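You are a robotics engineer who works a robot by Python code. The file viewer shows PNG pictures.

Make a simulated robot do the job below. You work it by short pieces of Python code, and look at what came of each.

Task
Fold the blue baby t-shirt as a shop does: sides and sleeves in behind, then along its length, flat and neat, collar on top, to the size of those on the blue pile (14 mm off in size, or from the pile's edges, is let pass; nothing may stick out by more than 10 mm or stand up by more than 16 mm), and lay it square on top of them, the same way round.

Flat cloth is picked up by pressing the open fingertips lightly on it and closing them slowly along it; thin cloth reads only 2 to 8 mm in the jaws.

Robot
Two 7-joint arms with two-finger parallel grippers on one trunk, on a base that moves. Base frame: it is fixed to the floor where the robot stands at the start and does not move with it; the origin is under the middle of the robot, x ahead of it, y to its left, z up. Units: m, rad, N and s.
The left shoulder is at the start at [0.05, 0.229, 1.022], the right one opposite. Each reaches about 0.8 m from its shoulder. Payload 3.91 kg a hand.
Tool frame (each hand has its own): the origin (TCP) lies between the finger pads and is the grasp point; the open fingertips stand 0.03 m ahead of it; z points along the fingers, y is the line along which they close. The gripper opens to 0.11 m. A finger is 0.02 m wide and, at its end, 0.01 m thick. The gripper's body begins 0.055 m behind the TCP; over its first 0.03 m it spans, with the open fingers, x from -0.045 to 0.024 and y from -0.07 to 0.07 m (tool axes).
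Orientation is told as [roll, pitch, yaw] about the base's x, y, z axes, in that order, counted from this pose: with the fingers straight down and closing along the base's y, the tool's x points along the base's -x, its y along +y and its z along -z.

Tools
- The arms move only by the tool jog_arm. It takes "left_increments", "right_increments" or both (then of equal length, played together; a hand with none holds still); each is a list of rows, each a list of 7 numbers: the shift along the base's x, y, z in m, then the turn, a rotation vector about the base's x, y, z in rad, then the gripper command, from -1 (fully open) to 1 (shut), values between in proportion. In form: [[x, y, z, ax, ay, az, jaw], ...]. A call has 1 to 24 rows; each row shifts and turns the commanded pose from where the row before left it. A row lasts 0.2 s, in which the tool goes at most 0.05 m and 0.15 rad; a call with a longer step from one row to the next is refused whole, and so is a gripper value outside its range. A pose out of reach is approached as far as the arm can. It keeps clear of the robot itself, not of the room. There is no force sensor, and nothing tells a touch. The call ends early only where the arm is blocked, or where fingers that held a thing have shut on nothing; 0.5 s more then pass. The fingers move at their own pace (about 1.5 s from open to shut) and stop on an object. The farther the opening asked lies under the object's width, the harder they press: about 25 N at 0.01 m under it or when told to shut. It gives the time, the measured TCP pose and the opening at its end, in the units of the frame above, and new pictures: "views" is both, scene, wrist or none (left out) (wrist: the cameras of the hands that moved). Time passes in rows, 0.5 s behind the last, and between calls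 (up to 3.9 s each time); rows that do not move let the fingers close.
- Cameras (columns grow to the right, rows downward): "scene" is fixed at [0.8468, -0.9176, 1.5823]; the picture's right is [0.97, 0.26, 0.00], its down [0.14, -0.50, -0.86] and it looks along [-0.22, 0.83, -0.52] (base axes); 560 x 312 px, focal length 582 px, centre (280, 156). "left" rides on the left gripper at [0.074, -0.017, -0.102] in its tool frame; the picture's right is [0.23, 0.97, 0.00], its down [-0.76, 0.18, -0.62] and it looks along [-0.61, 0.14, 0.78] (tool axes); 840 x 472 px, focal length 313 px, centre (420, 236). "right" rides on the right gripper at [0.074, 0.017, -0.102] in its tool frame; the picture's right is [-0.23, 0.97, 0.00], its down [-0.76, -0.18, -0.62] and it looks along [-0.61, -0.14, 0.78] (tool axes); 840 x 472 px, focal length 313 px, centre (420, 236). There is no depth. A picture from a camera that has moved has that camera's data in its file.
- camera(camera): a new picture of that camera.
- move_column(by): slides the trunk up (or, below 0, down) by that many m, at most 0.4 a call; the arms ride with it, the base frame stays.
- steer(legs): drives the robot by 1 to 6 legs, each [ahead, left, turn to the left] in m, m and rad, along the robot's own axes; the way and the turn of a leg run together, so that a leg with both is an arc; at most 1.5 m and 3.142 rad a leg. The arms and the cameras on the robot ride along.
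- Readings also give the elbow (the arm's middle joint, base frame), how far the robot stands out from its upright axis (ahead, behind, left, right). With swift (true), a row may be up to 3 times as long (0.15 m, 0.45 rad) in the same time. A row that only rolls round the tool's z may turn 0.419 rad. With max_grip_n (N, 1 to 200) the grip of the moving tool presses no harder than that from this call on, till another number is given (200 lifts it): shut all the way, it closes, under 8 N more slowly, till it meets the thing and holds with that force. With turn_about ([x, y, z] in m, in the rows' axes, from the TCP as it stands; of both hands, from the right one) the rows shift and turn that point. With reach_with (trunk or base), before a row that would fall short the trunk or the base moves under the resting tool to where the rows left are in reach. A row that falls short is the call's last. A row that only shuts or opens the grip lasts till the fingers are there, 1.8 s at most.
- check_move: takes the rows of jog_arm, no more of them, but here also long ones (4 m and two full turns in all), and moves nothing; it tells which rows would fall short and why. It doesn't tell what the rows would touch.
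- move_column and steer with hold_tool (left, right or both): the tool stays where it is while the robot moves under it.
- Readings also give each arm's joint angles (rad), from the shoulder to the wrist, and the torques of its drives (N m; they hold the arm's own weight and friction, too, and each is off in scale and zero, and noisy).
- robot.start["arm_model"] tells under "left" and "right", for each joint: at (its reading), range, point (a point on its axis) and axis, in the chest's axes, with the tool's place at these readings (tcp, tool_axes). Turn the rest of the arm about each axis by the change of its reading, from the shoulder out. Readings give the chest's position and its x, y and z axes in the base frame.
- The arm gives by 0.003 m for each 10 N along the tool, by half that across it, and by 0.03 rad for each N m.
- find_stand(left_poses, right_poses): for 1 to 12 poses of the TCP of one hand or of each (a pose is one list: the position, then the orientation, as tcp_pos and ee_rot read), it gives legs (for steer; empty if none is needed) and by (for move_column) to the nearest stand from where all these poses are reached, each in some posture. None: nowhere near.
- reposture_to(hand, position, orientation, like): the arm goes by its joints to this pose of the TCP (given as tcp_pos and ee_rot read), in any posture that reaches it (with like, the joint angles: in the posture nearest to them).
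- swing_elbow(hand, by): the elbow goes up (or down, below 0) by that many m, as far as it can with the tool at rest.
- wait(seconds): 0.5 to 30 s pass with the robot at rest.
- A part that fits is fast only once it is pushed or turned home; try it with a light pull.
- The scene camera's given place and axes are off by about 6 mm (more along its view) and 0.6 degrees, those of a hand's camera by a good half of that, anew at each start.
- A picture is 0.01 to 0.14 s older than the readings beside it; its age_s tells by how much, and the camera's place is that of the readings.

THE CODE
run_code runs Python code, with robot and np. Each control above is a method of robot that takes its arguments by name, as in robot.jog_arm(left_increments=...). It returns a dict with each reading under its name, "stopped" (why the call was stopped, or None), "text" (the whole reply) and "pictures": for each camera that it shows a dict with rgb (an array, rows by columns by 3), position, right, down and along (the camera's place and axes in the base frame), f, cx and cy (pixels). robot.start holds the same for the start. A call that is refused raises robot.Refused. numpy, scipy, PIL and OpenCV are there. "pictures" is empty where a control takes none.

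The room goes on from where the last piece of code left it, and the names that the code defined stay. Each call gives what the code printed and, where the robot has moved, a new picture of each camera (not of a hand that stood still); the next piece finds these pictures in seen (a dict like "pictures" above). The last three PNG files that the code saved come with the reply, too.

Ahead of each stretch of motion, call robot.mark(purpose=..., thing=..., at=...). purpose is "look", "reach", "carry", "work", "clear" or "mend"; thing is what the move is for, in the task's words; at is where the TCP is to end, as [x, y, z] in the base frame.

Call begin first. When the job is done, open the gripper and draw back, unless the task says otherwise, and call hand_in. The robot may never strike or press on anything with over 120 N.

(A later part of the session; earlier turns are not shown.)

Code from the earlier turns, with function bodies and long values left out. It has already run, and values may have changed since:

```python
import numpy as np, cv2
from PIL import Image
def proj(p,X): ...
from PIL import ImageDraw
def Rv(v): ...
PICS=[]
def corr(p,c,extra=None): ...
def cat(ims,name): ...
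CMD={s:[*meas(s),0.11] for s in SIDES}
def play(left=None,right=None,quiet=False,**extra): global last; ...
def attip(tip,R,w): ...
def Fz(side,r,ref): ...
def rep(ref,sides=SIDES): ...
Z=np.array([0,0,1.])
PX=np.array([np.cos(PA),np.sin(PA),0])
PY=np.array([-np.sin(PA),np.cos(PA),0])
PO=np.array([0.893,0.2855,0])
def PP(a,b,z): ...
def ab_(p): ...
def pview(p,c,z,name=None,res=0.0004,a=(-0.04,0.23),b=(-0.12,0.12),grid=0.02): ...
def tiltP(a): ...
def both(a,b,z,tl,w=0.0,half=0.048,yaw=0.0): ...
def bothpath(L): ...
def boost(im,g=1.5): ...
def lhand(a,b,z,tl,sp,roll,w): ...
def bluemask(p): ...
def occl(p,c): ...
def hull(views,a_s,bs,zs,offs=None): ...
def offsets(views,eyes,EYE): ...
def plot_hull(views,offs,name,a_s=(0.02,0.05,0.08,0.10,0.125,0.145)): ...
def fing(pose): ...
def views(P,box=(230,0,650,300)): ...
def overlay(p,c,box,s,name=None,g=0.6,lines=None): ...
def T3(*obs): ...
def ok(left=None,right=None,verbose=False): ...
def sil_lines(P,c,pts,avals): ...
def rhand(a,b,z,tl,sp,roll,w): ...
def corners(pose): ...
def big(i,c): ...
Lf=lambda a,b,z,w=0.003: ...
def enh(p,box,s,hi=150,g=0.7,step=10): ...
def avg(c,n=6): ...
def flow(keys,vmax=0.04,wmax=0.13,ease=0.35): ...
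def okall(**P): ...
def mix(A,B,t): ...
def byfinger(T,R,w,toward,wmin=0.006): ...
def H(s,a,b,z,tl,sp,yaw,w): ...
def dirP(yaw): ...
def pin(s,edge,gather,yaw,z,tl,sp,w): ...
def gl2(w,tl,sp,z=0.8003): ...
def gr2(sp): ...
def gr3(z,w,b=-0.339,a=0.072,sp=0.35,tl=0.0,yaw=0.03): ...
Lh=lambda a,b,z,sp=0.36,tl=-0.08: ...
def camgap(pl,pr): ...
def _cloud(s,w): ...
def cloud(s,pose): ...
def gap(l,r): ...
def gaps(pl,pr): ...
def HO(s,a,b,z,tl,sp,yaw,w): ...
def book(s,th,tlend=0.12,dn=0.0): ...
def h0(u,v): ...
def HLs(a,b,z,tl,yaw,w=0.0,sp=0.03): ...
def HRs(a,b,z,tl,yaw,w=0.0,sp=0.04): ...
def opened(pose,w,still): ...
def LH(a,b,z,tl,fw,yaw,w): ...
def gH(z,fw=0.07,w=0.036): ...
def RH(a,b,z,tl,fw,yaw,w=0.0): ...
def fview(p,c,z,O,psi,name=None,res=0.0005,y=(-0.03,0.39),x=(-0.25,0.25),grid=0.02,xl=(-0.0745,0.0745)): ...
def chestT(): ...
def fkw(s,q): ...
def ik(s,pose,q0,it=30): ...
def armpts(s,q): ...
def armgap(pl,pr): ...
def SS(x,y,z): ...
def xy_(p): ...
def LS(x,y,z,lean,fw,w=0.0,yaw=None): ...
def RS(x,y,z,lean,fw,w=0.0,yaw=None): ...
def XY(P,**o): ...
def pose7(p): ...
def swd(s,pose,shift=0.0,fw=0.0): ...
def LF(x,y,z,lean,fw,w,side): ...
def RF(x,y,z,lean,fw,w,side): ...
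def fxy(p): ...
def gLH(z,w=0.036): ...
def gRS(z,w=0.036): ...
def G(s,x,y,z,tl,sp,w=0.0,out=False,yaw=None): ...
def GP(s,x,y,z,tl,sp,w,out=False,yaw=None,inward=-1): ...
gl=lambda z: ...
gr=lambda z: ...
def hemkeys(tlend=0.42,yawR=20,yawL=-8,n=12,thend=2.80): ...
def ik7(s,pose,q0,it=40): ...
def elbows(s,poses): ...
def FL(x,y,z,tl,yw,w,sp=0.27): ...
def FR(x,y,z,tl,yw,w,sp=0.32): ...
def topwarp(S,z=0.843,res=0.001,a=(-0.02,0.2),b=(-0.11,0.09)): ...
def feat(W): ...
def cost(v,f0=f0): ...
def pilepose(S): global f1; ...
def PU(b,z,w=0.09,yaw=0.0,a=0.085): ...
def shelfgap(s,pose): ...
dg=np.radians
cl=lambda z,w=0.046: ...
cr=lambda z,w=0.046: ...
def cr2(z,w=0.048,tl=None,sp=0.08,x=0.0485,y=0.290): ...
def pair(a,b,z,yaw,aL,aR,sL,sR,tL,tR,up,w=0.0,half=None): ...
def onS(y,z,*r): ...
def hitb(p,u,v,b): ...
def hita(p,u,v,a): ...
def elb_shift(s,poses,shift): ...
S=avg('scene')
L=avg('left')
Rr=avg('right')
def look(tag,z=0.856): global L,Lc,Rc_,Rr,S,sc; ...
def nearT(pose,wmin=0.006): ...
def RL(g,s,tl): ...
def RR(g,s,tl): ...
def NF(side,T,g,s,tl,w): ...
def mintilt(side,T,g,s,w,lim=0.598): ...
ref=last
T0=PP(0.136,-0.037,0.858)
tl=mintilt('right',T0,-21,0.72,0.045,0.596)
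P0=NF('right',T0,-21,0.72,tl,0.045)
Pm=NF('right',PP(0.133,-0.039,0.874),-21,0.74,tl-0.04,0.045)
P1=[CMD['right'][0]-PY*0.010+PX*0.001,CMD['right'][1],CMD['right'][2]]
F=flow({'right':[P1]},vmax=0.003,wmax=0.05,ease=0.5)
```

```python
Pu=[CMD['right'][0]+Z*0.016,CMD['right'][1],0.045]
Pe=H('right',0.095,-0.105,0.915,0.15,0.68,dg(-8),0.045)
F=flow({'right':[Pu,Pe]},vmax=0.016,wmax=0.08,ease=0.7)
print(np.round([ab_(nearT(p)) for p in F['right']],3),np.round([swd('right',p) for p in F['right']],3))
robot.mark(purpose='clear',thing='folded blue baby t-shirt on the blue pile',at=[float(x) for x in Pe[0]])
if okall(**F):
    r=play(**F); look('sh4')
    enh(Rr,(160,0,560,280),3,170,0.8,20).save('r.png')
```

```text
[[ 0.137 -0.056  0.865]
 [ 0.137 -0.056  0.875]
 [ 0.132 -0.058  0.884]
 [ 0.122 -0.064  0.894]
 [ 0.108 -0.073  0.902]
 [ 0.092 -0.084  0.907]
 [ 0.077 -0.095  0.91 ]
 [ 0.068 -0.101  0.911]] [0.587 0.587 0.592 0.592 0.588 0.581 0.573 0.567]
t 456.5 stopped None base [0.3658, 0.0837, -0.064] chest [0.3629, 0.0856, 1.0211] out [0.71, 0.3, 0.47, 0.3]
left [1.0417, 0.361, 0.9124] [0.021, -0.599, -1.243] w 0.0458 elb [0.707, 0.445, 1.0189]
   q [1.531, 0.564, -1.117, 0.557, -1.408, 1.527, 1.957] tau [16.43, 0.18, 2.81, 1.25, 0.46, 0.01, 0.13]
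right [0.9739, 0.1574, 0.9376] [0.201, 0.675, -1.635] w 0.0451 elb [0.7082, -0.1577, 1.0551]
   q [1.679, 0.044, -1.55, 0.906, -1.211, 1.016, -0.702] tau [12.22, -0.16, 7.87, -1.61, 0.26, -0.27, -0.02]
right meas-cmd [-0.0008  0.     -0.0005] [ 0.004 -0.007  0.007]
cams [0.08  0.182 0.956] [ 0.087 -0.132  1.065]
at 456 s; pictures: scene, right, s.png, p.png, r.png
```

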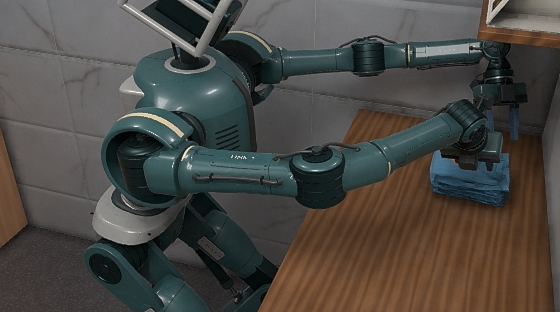

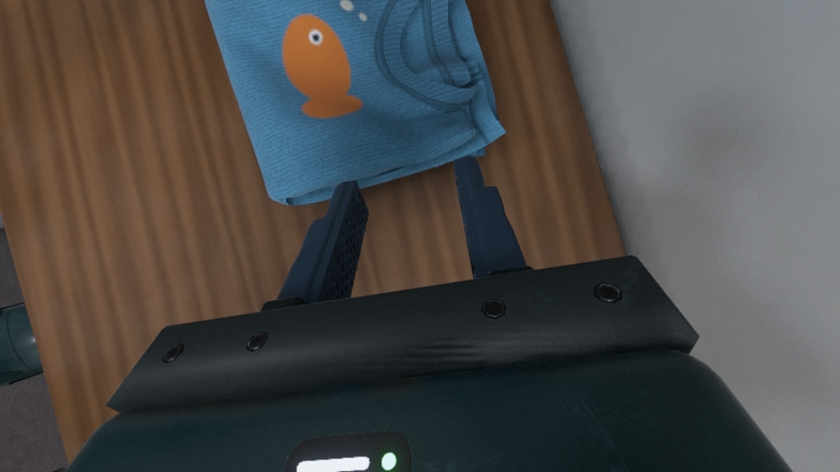

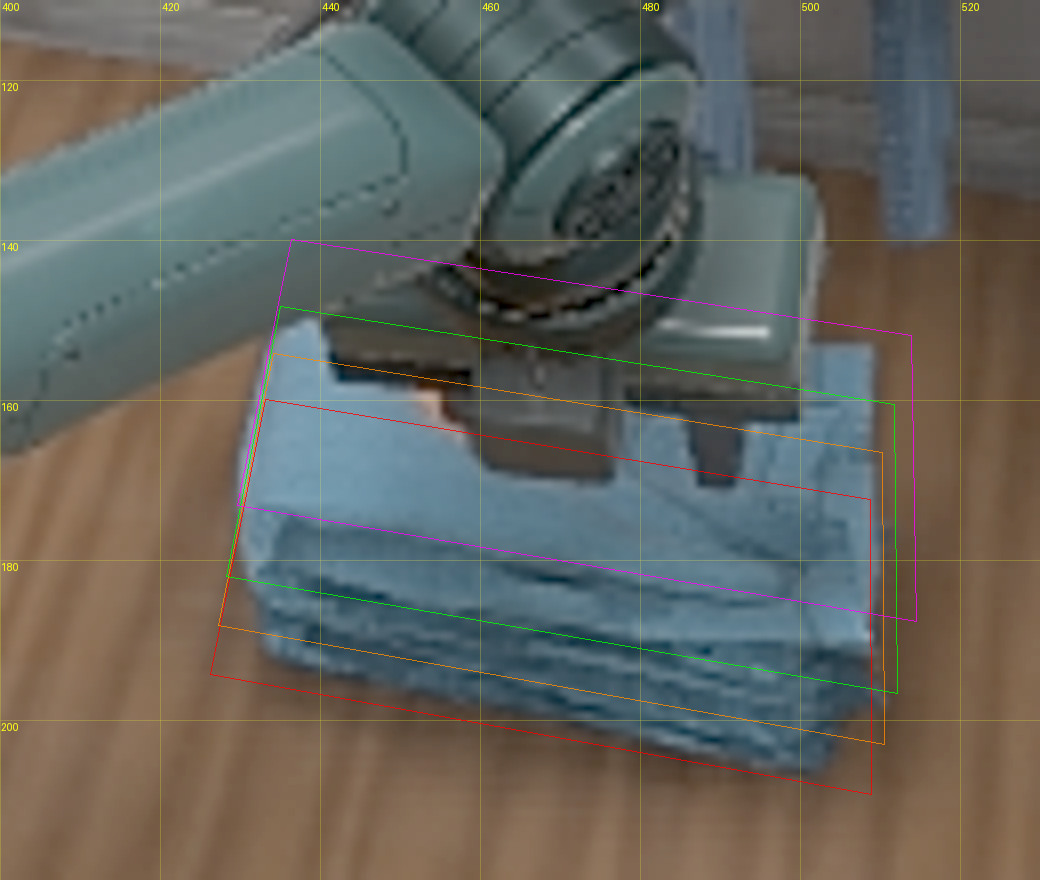

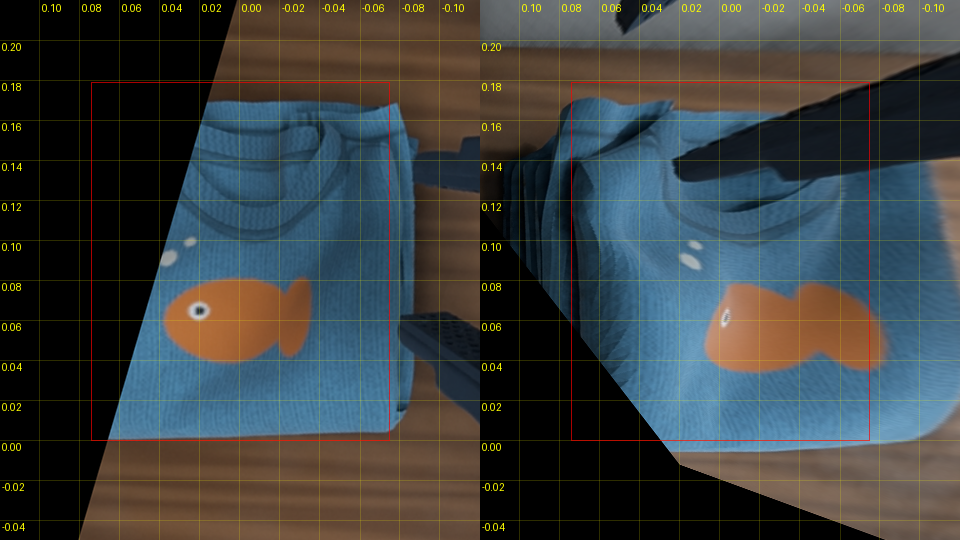

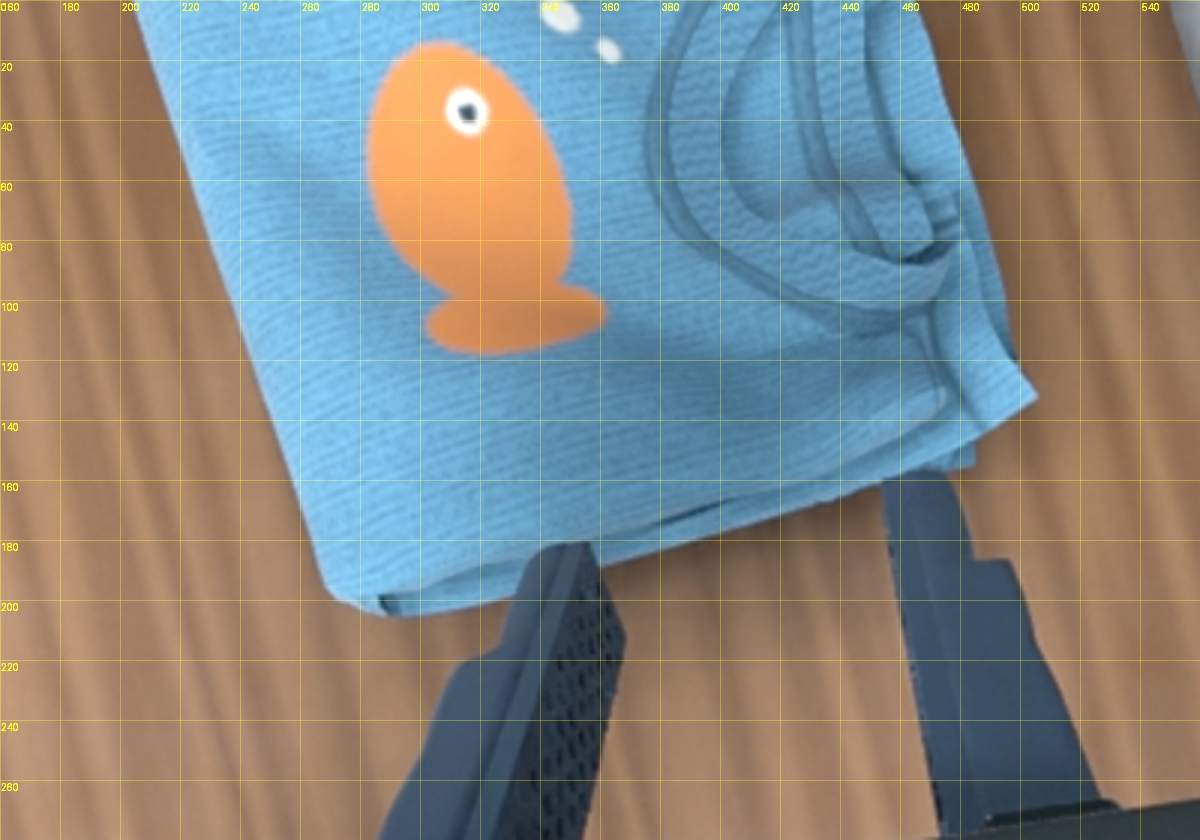

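```python
from scipy.ndimage import gaussian_filter, uniform_filter, median_filter
def orthog(p,c,z,res,a,b):
    q=corr(p,c);H_=int(round((a[1]-a[0])/res));W=int(round((b[1]-b[0])/res))
    as_=a[1]-(np.arange(H_)+.5)*res;bs=b[1]-(np.arange(W)+.5)*res
    XX=PO[None,None]+as_[:,None,None]*PX+bs[None,:,None]*PY;XX[...,2]=z
    uv=proj(q,XX).astype(np.float32)
    g=np.log(p['rgb'].astype(np.float32).mean(2)+5)
    o=cv2.remap(g,uv[...,0]-.5,uv[...,1]-.5,cv2.INTER_CUBIC)
    v=(uv[...,0]>2)&(uv[...,0]<838)&(uv[...,1]>2)&(uv[...,1]<470)
    return o,v
def dense(p1,c1,p2,c2,zs=np.arange(0.84,0.89,0.0005),res=0.0005,a=(-0.02,0.19),b=(-0.1,0.1),win=9,da=(0,)):
    best=None
    C=[]
    for z in zs:
        o1,v1=orthog(p1,c1,z,res,a,b);cc=[]
        for d in da:
            o2,v2=orthog(p2,c2,z,res,(a[0]+d,a[1]+d),b)
            h1=gaussian_filter(o1,1.0)-gaussian_filter(o1,5);h2=gaussian_filter(o2,1.0)-gaussian_filter(o2,5)
            n=gaussian_filter(h1*h2,win)/np.sqrt(gaussian_filter(h1*h1,win)*gaussian_filter(h2*h2,win)+1e-12)
            n[~(v1&v2)]=0;cc.append(n)
        C.append(np.max(cc,0))
    C=np.array(C);k=C.argmax(0)
    return zs[k],C.max(0)
def hshow(Zm,Q,name,a=(-0.02,0.19),b=(-0.1,0.1),res=0.0005,thr=0.45):
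    v=np.clip((Zm-0.845)/0.04,0,1);im=cv2.applyColorMap((v*255).astype(np.uint8),cv2.COLORMAP_TURBO)[...,::-1].copy();im[Q<thr]=0
    im=Image.fromarray(im).resize((im.shape[1]*2,im.shape[0]*2),Image.NEAREST);d=ImageDraw.Draw(im)
    for x in np.arange(0.0,0.18,0.015):
        for y in np.arange(-0.075,0.08,0.015):
            i=int((a[1]-x)/res);j=int((b[1]-y)/res)
            if Q[i,j]>=thr: d.text((j*2-8,i*2-5),'%.0f'%((Zm[i,j]-0.8435)*1000),fill=(255,255,255))
        d.text((0,int((a[1]-x)/res)*2-5),'%.3f'%x,fill=(255,255,0))
    for y in np.arange(-0.075,0.08,0.015): d.text((int((b[1]-y)/res)*2-12,0),'%.0f'%(y*1000),fill=(255,255,0))
    im.save(name)
D={t:d for t,d in PICS[-10:]};print(list(D))
Z1,Q1=dense(D['rel1']['right'],'right',D['sh1']['right'],'right',da=(-0.001,-0.0005,0,0.0005,0.001));hshow(Z1,Q1,'h1.png')
Z2,Q2=dense(D['sh3']['right'],'right',D['sh4']['right'],'right',da=(-0.001,-0.0005,0,0.0005,0.001));hshow(Z2,Q2,'h2.png')
```

```text
['front_of_pile', 'lay1', 'lay2', 'lay3', 'lay4', 'rel1', 'sh1', 'sh2', 'sh3', 'sh4']
at 456 s; pictures: h1.png, h2.png
```

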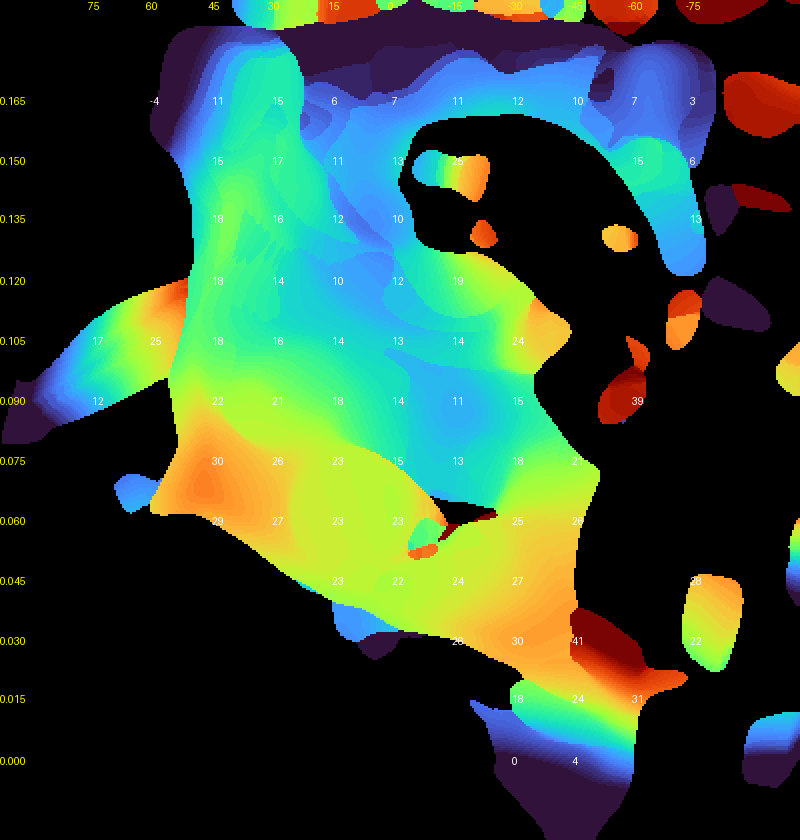

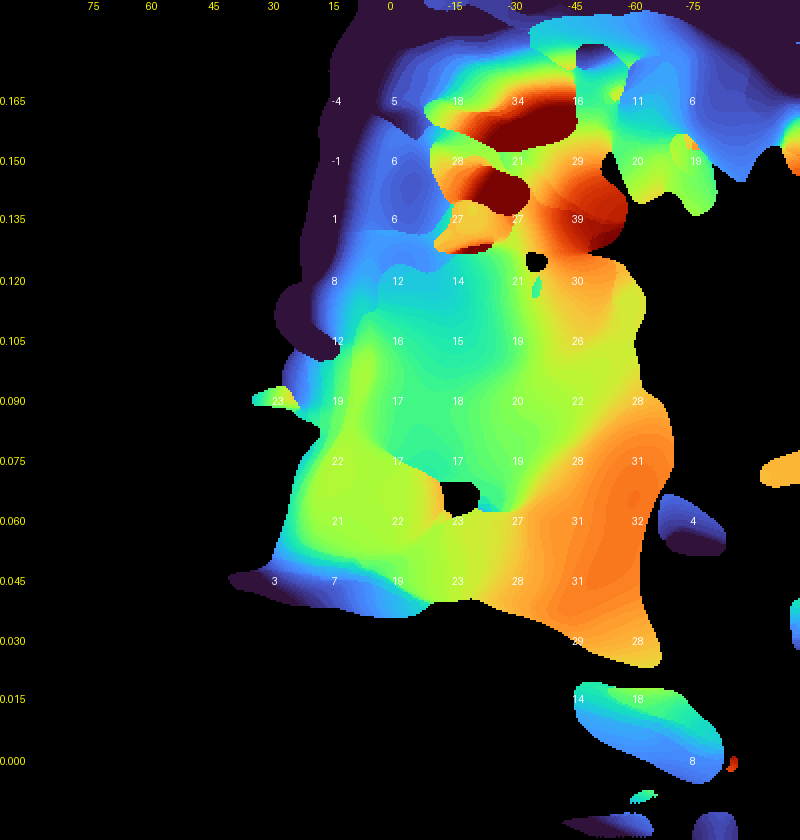

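```python
def LV(a,b,z,w=0.10,lean=0.08,yaw=0.0,roll=0.0): return HO('left',a,b,z,roll,lean,np.pi/2+yaw,w)
KL=[HO('left',0.137,0.05,0.905,0.02,0.38,dg(45),0.06),LV(0.124,0.003,0.895,0.095,0.1,-0.12),LV(0.122,-0.003,0.872)]
RP=H('right',-0.05,-0.165,0.90,0.0,1.25,dg(-40),0.06)
KR=[H('right',0.05,-0.14,0.915,0.08,0.85,dg(-20),0.05),H('right',-0.03,-0.16,0.905,0.02,1.17,dg(-36),0.06),RP]
F=flow({'left':KL,'right':KR},vmax=0.03,wmax=0.11,ease=0.6)
print(len(F['left']),okall(**F))
print(gaps(F['left'],F['right']),np.round([shelfgap('left',l) for l in F['left']],3),np.round([swd('left',r) for r in F['left']],3))
print(elbows('left',F['left'])[::2]);print(elbows('right',F['right'])[::3])
print(armgap(F['left'][::2],F['right'][::2]))
print([min(f[2] for f in fing(p)) for p in F['left']])
for p in F['left'][::3]:
    C=np.array([ab_(x) for x in cloud('left',p)[::5]]);print(C.max(0).round(3),C.min(0).round(3))
print(fing(KL[-1]),ab_(KL[-1][0]+KL[-1][1]@np.array([0.074,-0.017,-0.102])).round(3))
for P in (LV(0.15,-0.003,0.852),LV(0.02,-0.003,0.852),LV(0.02,-0.003,0.89)): print(swd('left',P).round(3),elbows('left',F['left']+[P])[-1])
```

```text
left hand would fall short: row 10, 11, 12 (row 10: joint 5, 6, 7 at its end (1 is at the shoulder); short by 0.007 m and 0.087 rad; another posture of the arm reaches the last pose; with reach_with the robot looks for a place from which the rows are in reach)
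12 False
[0.15  0.152 0.155 0.154 0.151 0.151 0.147 0.146 0.146 0.151 0.157 0.162] [0.042 0.033 0.022 0.013 0.009 0.007 0.007 0.008 0.01  0.013 0.023 0.037] [0.59  0.581 0.572 0.564 0.56  0.559 0.562 0.566 0.571 0.576 0.577 0.576]
[[-0.201  0.159  1.018  2.072  0.661]
 [-0.208  0.17   1.023  2.384  0.852]
 [-0.205  0.166  1.033  2.733  0.959]
 [-0.184  0.124  0.996  2.998  0.944]
 [-0.164  0.035  0.964  2.998  0.867]
 [-0.162 -0.019  0.965  2.998  0.811]]
[[-0.16  -0.468  1.056 -0.628  0.989]
 [-0.17  -0.537  1.058 -0.286  1.38 ]
 [-0.189 -0.586  1.071  0.386  1.763]
 [-0.201 -0.617  1.008  0.986  2.048]]
(array([0.283, 0.288, 0.289, 0.289, 0.296, 0.311]), array([ 1.65,  0.4 , -1.39,  0.81, -1.7 ,  1.69,  3.49]), array([ 1.49,  0.61, -1.63,  2.12, -2.73,  0.67,  1.17]))
[np.float64(0.8907), np.float64(0.8957), np.float64(0.9008), np.float64(0.9041), np.float64(0.9043), np.float64(0.9036), np.float64(0.9019), np.float64(0.8998), np.float64(0.8977), np.float64(0.8955), np.float64(0.8858), np.float64(0.872)]
[0.202 0.257 1.174] [0.026 0.045 0.885]
[0.189 0.188 1.203] [0.006 0.007 0.9  ]
[0.179 0.117 1.21 ] [ 0.005 -0.042  0.9  ]
[0.167 0.08  1.204] [ 0.01  -0.071  0.895]
[array([ 0.122, -0.058,  0.872]), array([0.122, 0.052, 0.872])] [ 0.038 -0.02   0.998]
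0.602 [-0.159 -0.034  1.002  2.998  0.492]
0.472 [-0.207 -0.063  0.863  2.846  1.509]
0.478 [-0.193 -0.059  0.887  2.845  1.48 ]
at 456 s; pictures: scene
```

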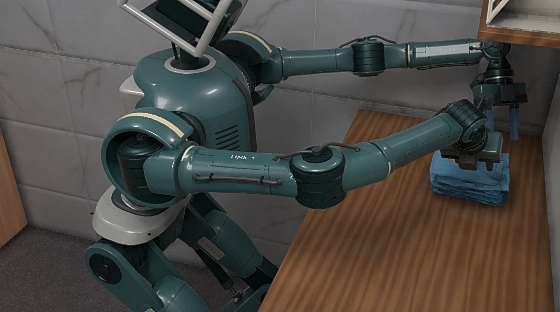

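```python
def LV(a,b,z,w=0.10,lean=0.12,yaw=0.0,roll=0.0): return HO('left',a,b,z,roll,-lean,-np.pi/2+yaw,w)
def LM(a,b,z,yaw,lean,spl,w): return attip(PP(a,b,z),tiltP(lean)@Rv(-PX*spl)@HO('left',0,0,0,0,0,yaw,w)[1],w)
print(np.abs(LM(0.1,0,0.9,-np.pi/2,0.12,0,0.1)[1]-LV(0.1,0,0.9)[1]).max())
KL=[LM(0.138,0.052,0.897,dg(-10),0.2,0.38,0.055),LM(0.126,0.015,0.893,dg(-62),0.17,0.1,0.085),LM(0.122,-0.001,0.885,dg(-87),0.14,0.01,0.10),LV(0.122,-0.003,0.868,0.10,0.14)]
KR=[H('right',0.06,-0.135,0.915,0.1,0.8,dg(-17),0.05),H('right',-0.015,-0.157,0.908,0.03,1.1,dg(-33),0.06),H('right',-0.045,-0.164,0.901,0.0,1.23,dg(-39),0.06),RP]
F=flow({'left':KL,'right':KR},vmax=0.03,wmax=0.12,ease=0.6)
print(len(F['left']),okall(**F))
print(gaps(F['left'],F['right']),np.round([shelfgap('left',l) for l in F['left']],3),np.round([swd('left',r) for r in F['left']],3))
print(elbows('left',F['left'])[::3])
print(armgap(F['left'][::2],F['right'][::2]))
print(np.round([min(f[2] for f in fing(p)) for p in F['left']],3))
for p in F['left'][::3]+[LV(0.148,-0.003,0.852,0.1,0.14)]:
    C=np.array([ab_(x) for x in cloud('left',p)[::5]]);print(C.max(0).round(3),C.min(0).round(3))
print(fing(KL[-1]),ab_(KL[-1][0]+KL[-1][1]@np.array([0.074,-0.017,-0.102])).round(3))
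for P in (LV(0.148,-0.003,0.852,0.1,0.14),LV(0.02,-0.003,0.852,0.1,0),LV(0.02,-0.003,0.89,0.1,0)): print(swd('left',P).round(3),elbows('left',F['left']+[P])[-1])
```

```text
1.1102230246251565e-16
19 True
[0.151 0.155 0.159 0.164 0.171 0.176 0.18  0.183 0.182 0.176 0.168 0.162 0.157 0.153 0.151 0.149 0.149 0.148 0.145] [0.046 0.042 0.037 0.032 0.027 0.023 0.021 0.018 0.016 0.015 0.015 0.015 0.015 0.015 0.017 0.018 0.021 0.025 0.04 ] [0.596 0.596 0.595 0.593 0.591 0.588 0.585 0.583 0.581 0.578 0.574 0.57  0.566 0.565 0.565 0.565 0.564 0.564 0.562]
[[-0.196  0.15   1.02   1.921  0.575]
 [-0.194  0.148  1.026  1.73   0.622]
 [-0.194  0.147  1.03   1.476  0.721]
 [-0.19   0.138  1.036  1.18   0.793]
 [-0.188  0.133  1.04   0.915  0.907]
 [-0.182  0.121  1.043  0.634  0.917]
 [-0.18   0.117  1.035  0.475  0.938]]
(array([0.283, 0.287, 0.292, 0.294, 0.296, 0.299, 0.302, 0.307, 0.311, 0.314]), array([ 1.61,  0.45, -1.39,  0.94, -1.72,  1.62,  0.47]), array([ 1.38,  0.62, -1.56,  2.18, -2.83,  0.74,  1.19]))
[0.888 0.888 0.889 0.89  0.89  0.889 0.888 0.886 0.885 0.884 0.884 0.884 0.885 0.886 0.886 0.886 0.885 0.883 0.868]
[0.203 0.265 1.17 ] [0.033 0.05  0.881]
[0.197 0.243 1.183] [0.036 0.049 0.884]
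[0.194 0.201 1.196] [0.031 0.032 0.884]
[0.184 0.158 1.201] [ 0.026 -0.017  0.881]
[0.184 0.108 1.202] [ 0.029 -0.055  0.883]
[0.197 0.083 1.199] [ 0.029 -0.07   0.886]
[0.201 0.068 1.176] [ 0.031 -0.074  0.866]
[0.227 0.068 1.16 ] [ 0.057 -0.074  0.85 ]
[array([0.122, 0.052, 0.868]), array([ 0.122, -0.058,  0.868])] [0.177 0.014 1.009]
0.586 [-0.168  0.084  1.033  0.357  0.705]
0.49 [-0.214  0.179  1.019  0.727  1.414]
0.495 [-0.211  0.174  1.036  0.722  1.384]
at 456 s; pictures: scene
```

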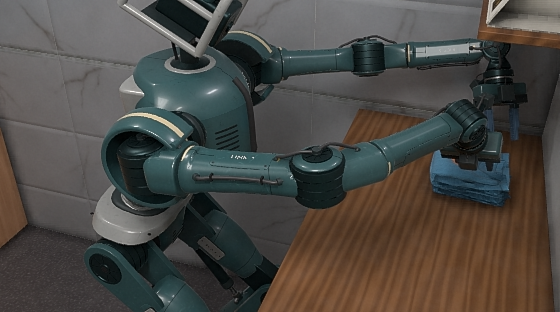

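```python
KL=[LM(0.138,0.052,0.894,dg(-10),0.2,0.38,0.055),LM(0.127,0.015,0.888,dg(-62),0.18,0.1,0.085),LM(0.123,0.0,0.882,dg(-86),0.15,0.01,0.10),LV(0.122,-0.003,0.879,0.10,0.14)]
F=flow({'left':KL,'right':KR},vmax=0.03,wmax=0.12,ease=0.6)
sg=np.round([shelfgap('left',l) for l in F['left']],3);print(sg.min(),np.round([min(f[2] for f in fing(p)) for p in F['left']],3))
robot.mark(purpose='mend',thing='top half of the folded t-shirt, to draw it forward over the hem',at=[float(x) for x in LV(0.14,-0.003,0.852,0.1,0.14)[0]])
if okall(**F) and sg.min()>0.018:
    r=play(**F); look('over_sh')
    enh(L,(180,0,680,300),2,150,0.8,20).save('l.png')
```

```text
0.019 [0.887 0.888 0.888 0.888 0.887 0.886 0.885 0.883 0.882 0.881 0.88  0.88  0.88  0.88  0.881 0.881 0.881 0.881 0.879]
t 460.9 stopped None base [0.3658, 0.0837, -0.064] chest [0.3631, 0.0854, 1.0218] out [0.72, 0.3, 0.41, 0.45]
left [1.0106, 0.2745, 0.9079] [-0.007, 0.145, 3.079] w 0.1004 elb [0.7201, 0.4098, 1.0419]
   q [1.628, 0.449, -1.401, 0.934, -1.717, 1.632, 0.471] tau [16.89, -0.07, 4.23, -0.46, -0.11, 0.08, 0.18]
right [0.8137, 0.1035, 0.9088] [0.036, 1.251, -2.283] w 0.0609 elb [0.644, -0.3251, 0.9559]
   q [1.312, 0.62, -1.496, 2.175, -2.812, 0.75, 1.103] tau [8.5, -0.59, 9.39, 1.78, -0.34, -0.3, -0.04]
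left meas-cmd [ 0.0002 -0.0012 -0.0008] [ 0.007 -0.005 -0.004]
right meas-cmd [-0.0004  0.0006 -0.0007] [-0.007 -0.009  0.009]
cams [0.173 0.013 1.019] [-0.102 -0.256  1.01 ]
at 461 s; pictures: scene, right, left, s.png, p.png, l.png
```

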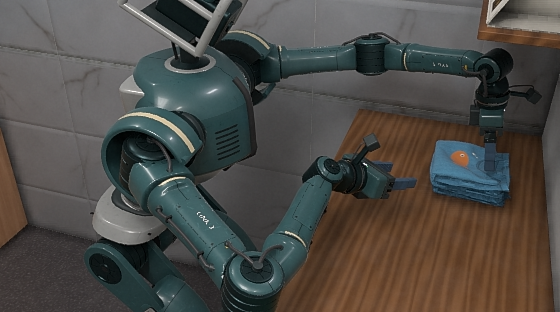

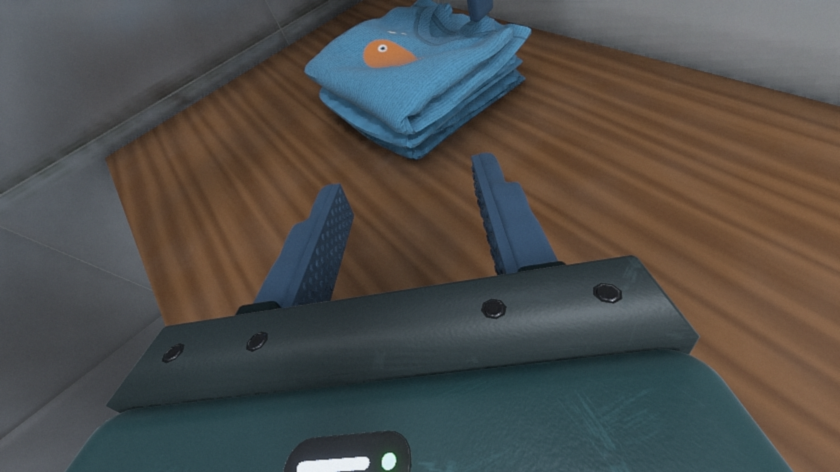

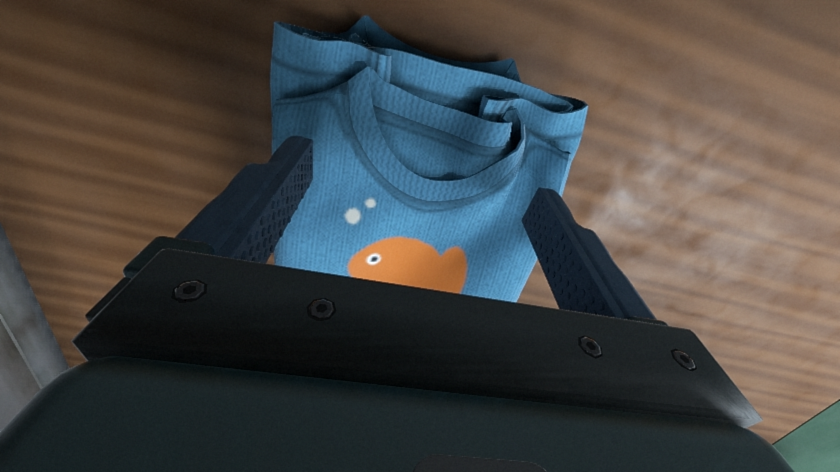

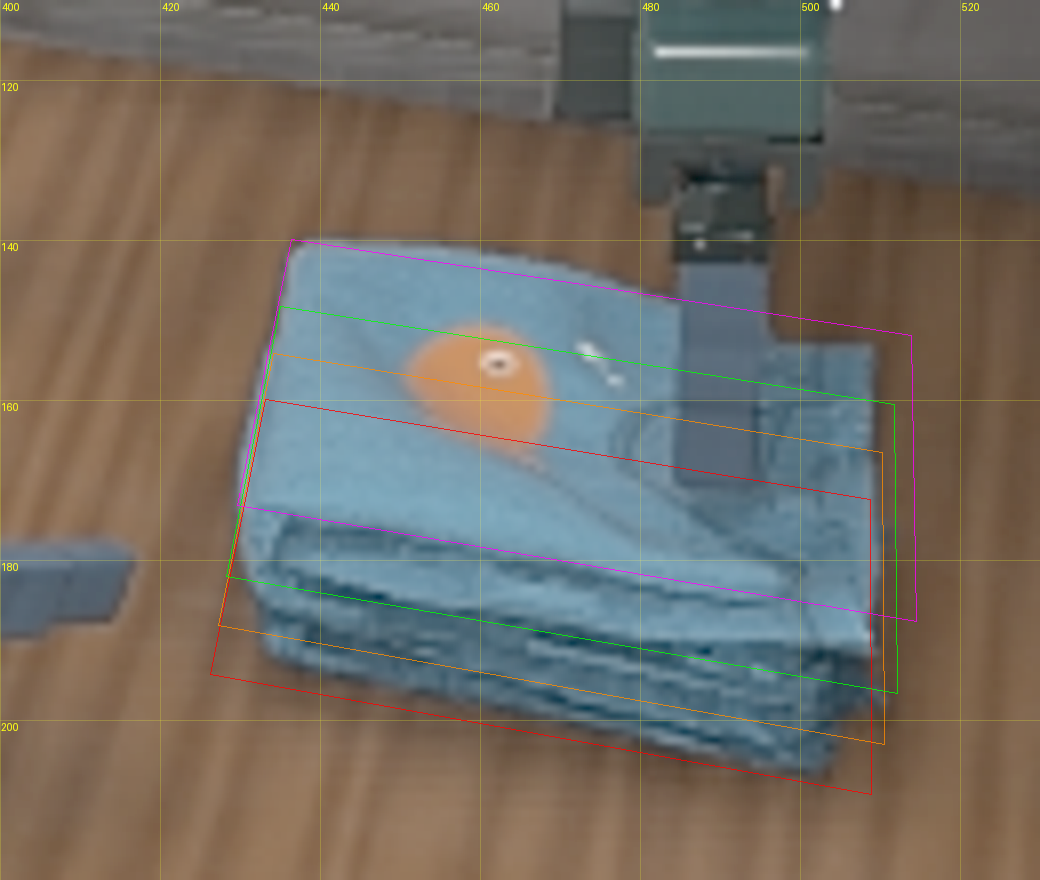

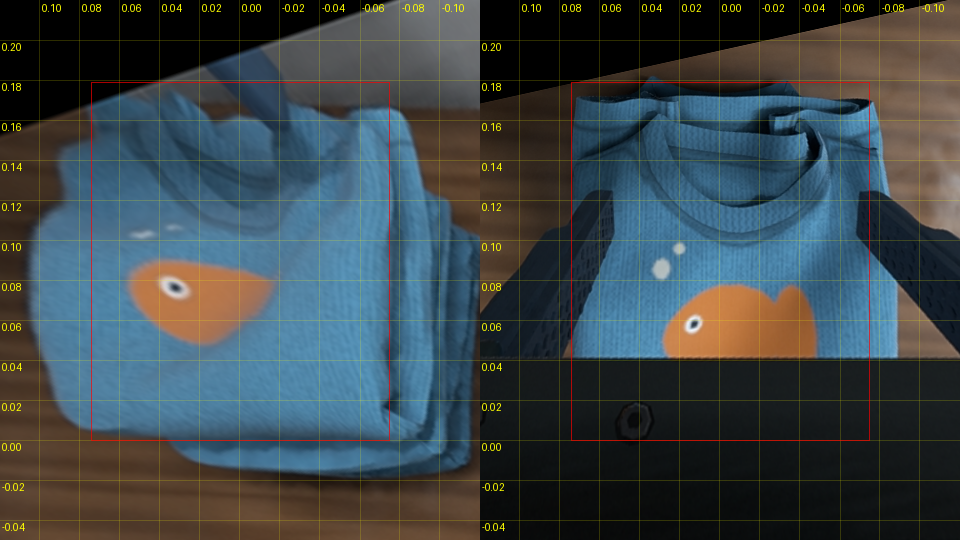

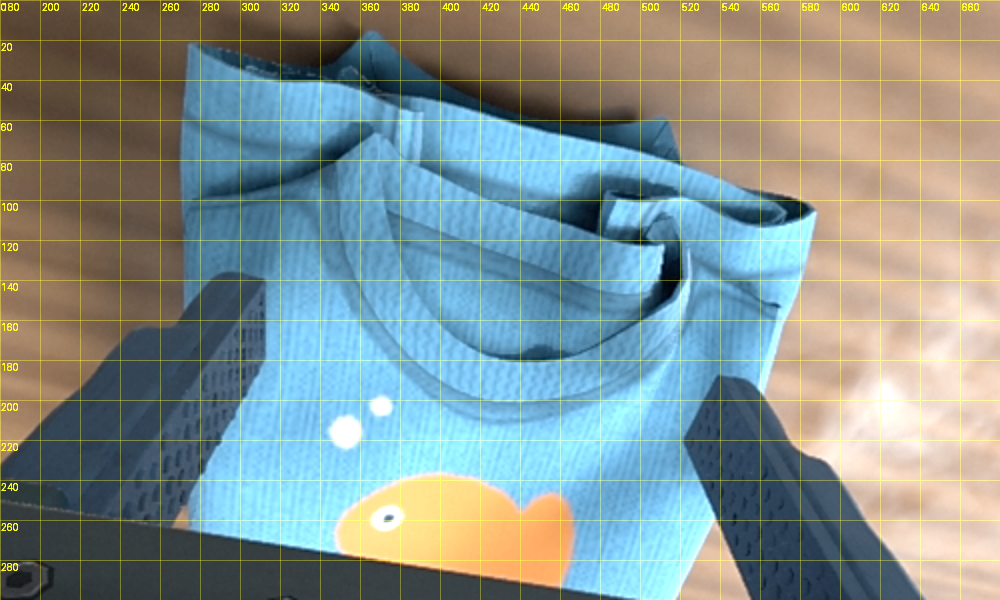

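```python
ref=last; Sref=S; Lover=L
F=flow({'left':[LV(0.122,-0.0025,0.853,0.10,0.14)]},vmax=0.008,wmax=0.1,ease=0.8)
r=play(**F,quiet=True); rep(ref,['left']); Ld=avg('left'); 
fz=Fz('left',last,ref)
if abs(fz)<3:
    F=flow({'left':[LV(0.130,-0.0025,0.853,0.10,0.14)]},vmax=0.003,wmax=0.1,ease=0.5)
    r=play(**F,quiet=True); rep(ref,['left'])
look('drag1')
cat([pview(Lover,'left',0.858,None,res=0.0005,a=(0.02,0.2),b=(-0.1,0.1)),pview(Ld,'left',0.858,None,res=0.0005,a=(0.02,0.2),b=(-0.1,0.1)),pview(L,'left',0.858,None,res=0.0005,a=(0.02,0.2),b=(-0.1,0.1))],'p.png')
enh(Rr,(290,0,550,170),4,200,0.8,20).save('r.png')
```

```text
left tip z cmd 0.8530 meas 0.8527 d [-0.0002 -0.0009 -0.0003] Fz 0.8 [16.17, -0.11, 4.29, -0.44, -0.12, 0.12, 0.12] w 0.0998
left tip z cmd 0.8530 meas 0.8529 d [-0.0001 -0.0011 -0.0001] Fz 0.2 [16.87, -0.39, 3.94, -0.3, -0.22, -0.05, 0.1] w 0.0998
cams [0.181 0.013 0.993] [-0.102 -0.256  1.01 ]
at 463 s; pictures: scene, left, s.png, p.png, r.png
```

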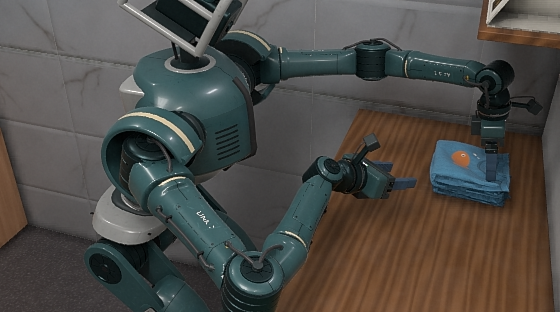

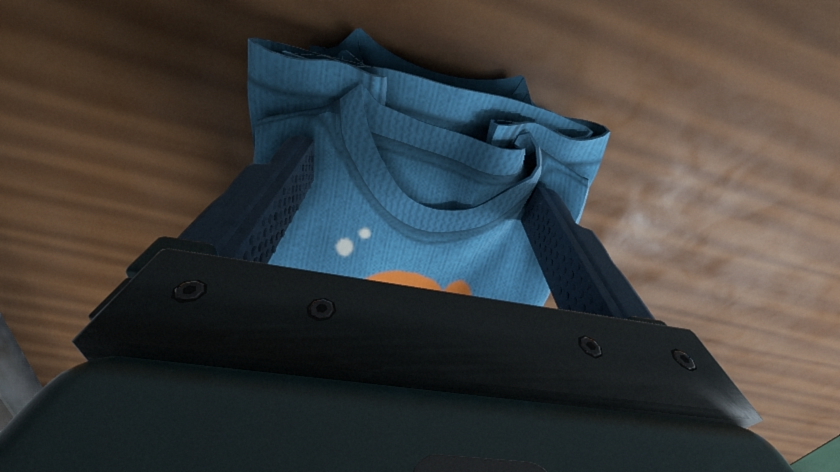

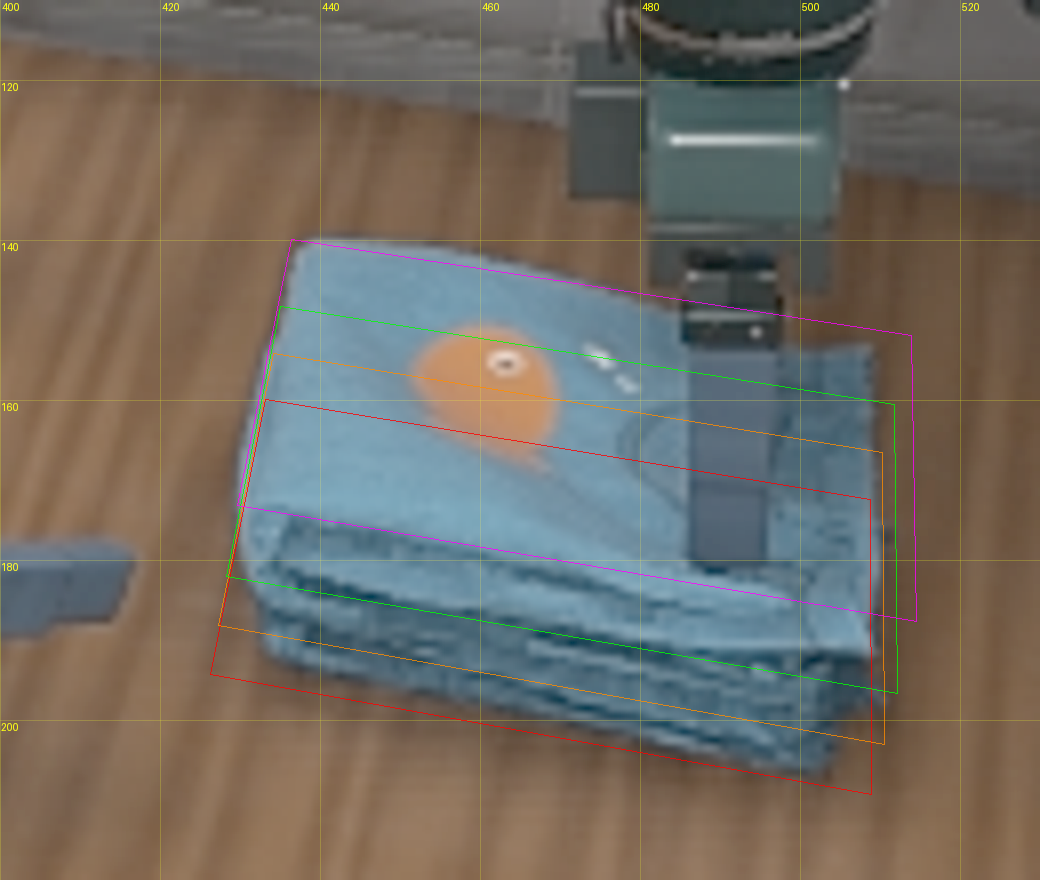

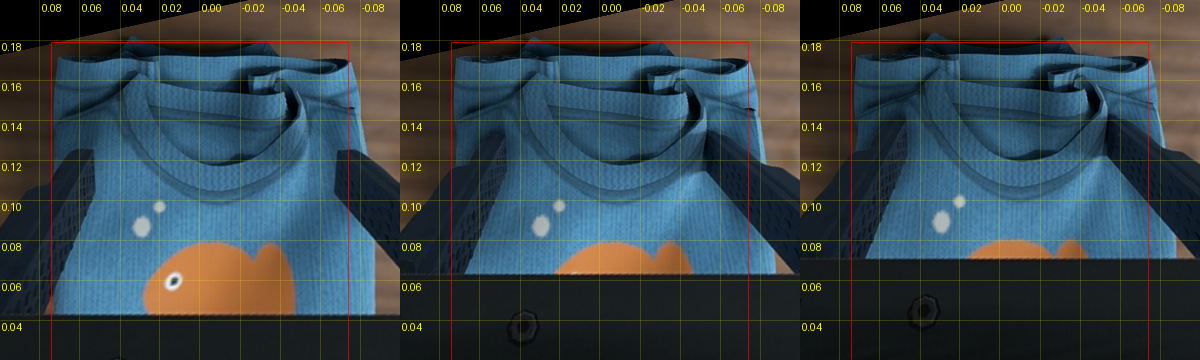

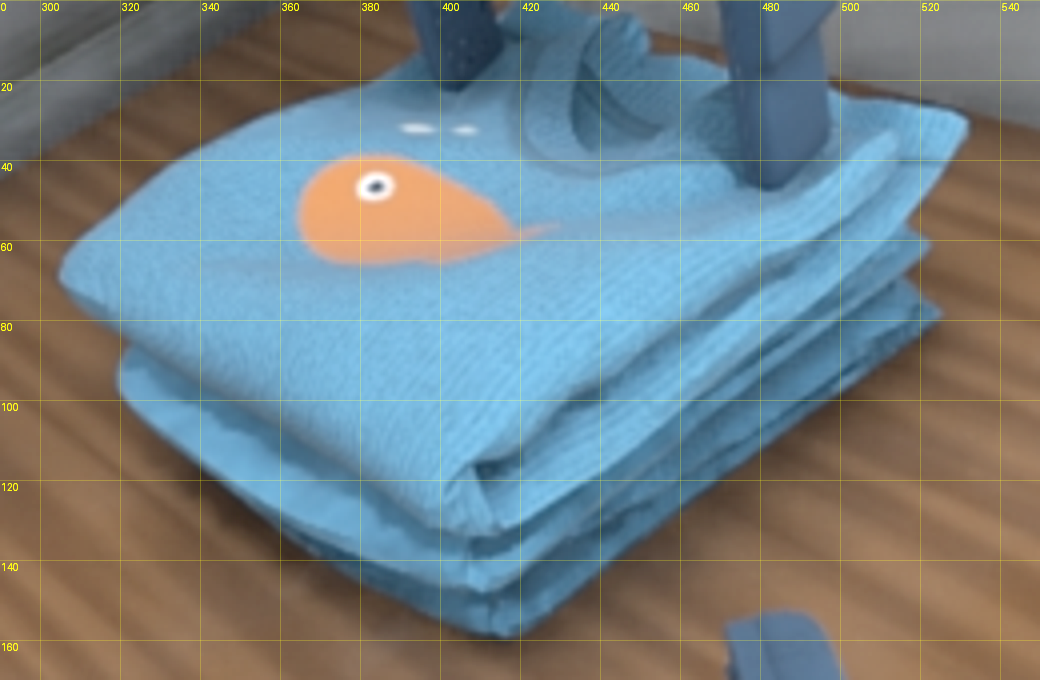

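```python
L0=L
F=flow({'left':[LV(0.130,-0.0025,0.850,0.10,0.14)]},vmax=0.003,wmax=0.1,ease=0.5)
r=play(**F,quiet=True); rep(ref,['left'])
fz=Fz('left',last,ref)
if abs(fz)<3.5:
    F=flow({'left':[LV(0.136,-0.0025,0.850,0.10,0.14)]},vmax=0.003,wmax=0.1,ease=0.5)
    r=play(**F,quiet=True); rep(ref,['left'])
look('drag2')
cat([pview(L0,'left',0.856,None,res=0.0004,a=(0.05,0.2),b=(-0.1,0.1)),pview(L,'left',0.856,None,res=0.0004,a=(0.05,0.2),b=(-0.1,0.1))],'p.png')
enh(Rr,(290,0,550,170),4,200,0.8,20).save('r.png')
```

```text
left tip z cmd 0.8500 meas 0.8505 d [ 0.0004 -0.0009  0.0005] Fz 1.4 [16.12, -0.48, 3.76, -0.68, -0.18, -0.06, 0.09] w 0.0998
left tip z cmd 0.8500 meas 0.8503 d [ 0.0001 -0.0012  0.0003] Fz 0.7 [16.84, -0.6, 3.55, -0.53, -0.22, -0.14, 0.1] w 0.0998
cams [0.187 0.013 0.99 ] [-0.103 -0.256  1.01 ]
at 465 s; pictures: scene, left, s.png, p.png, r.png
```

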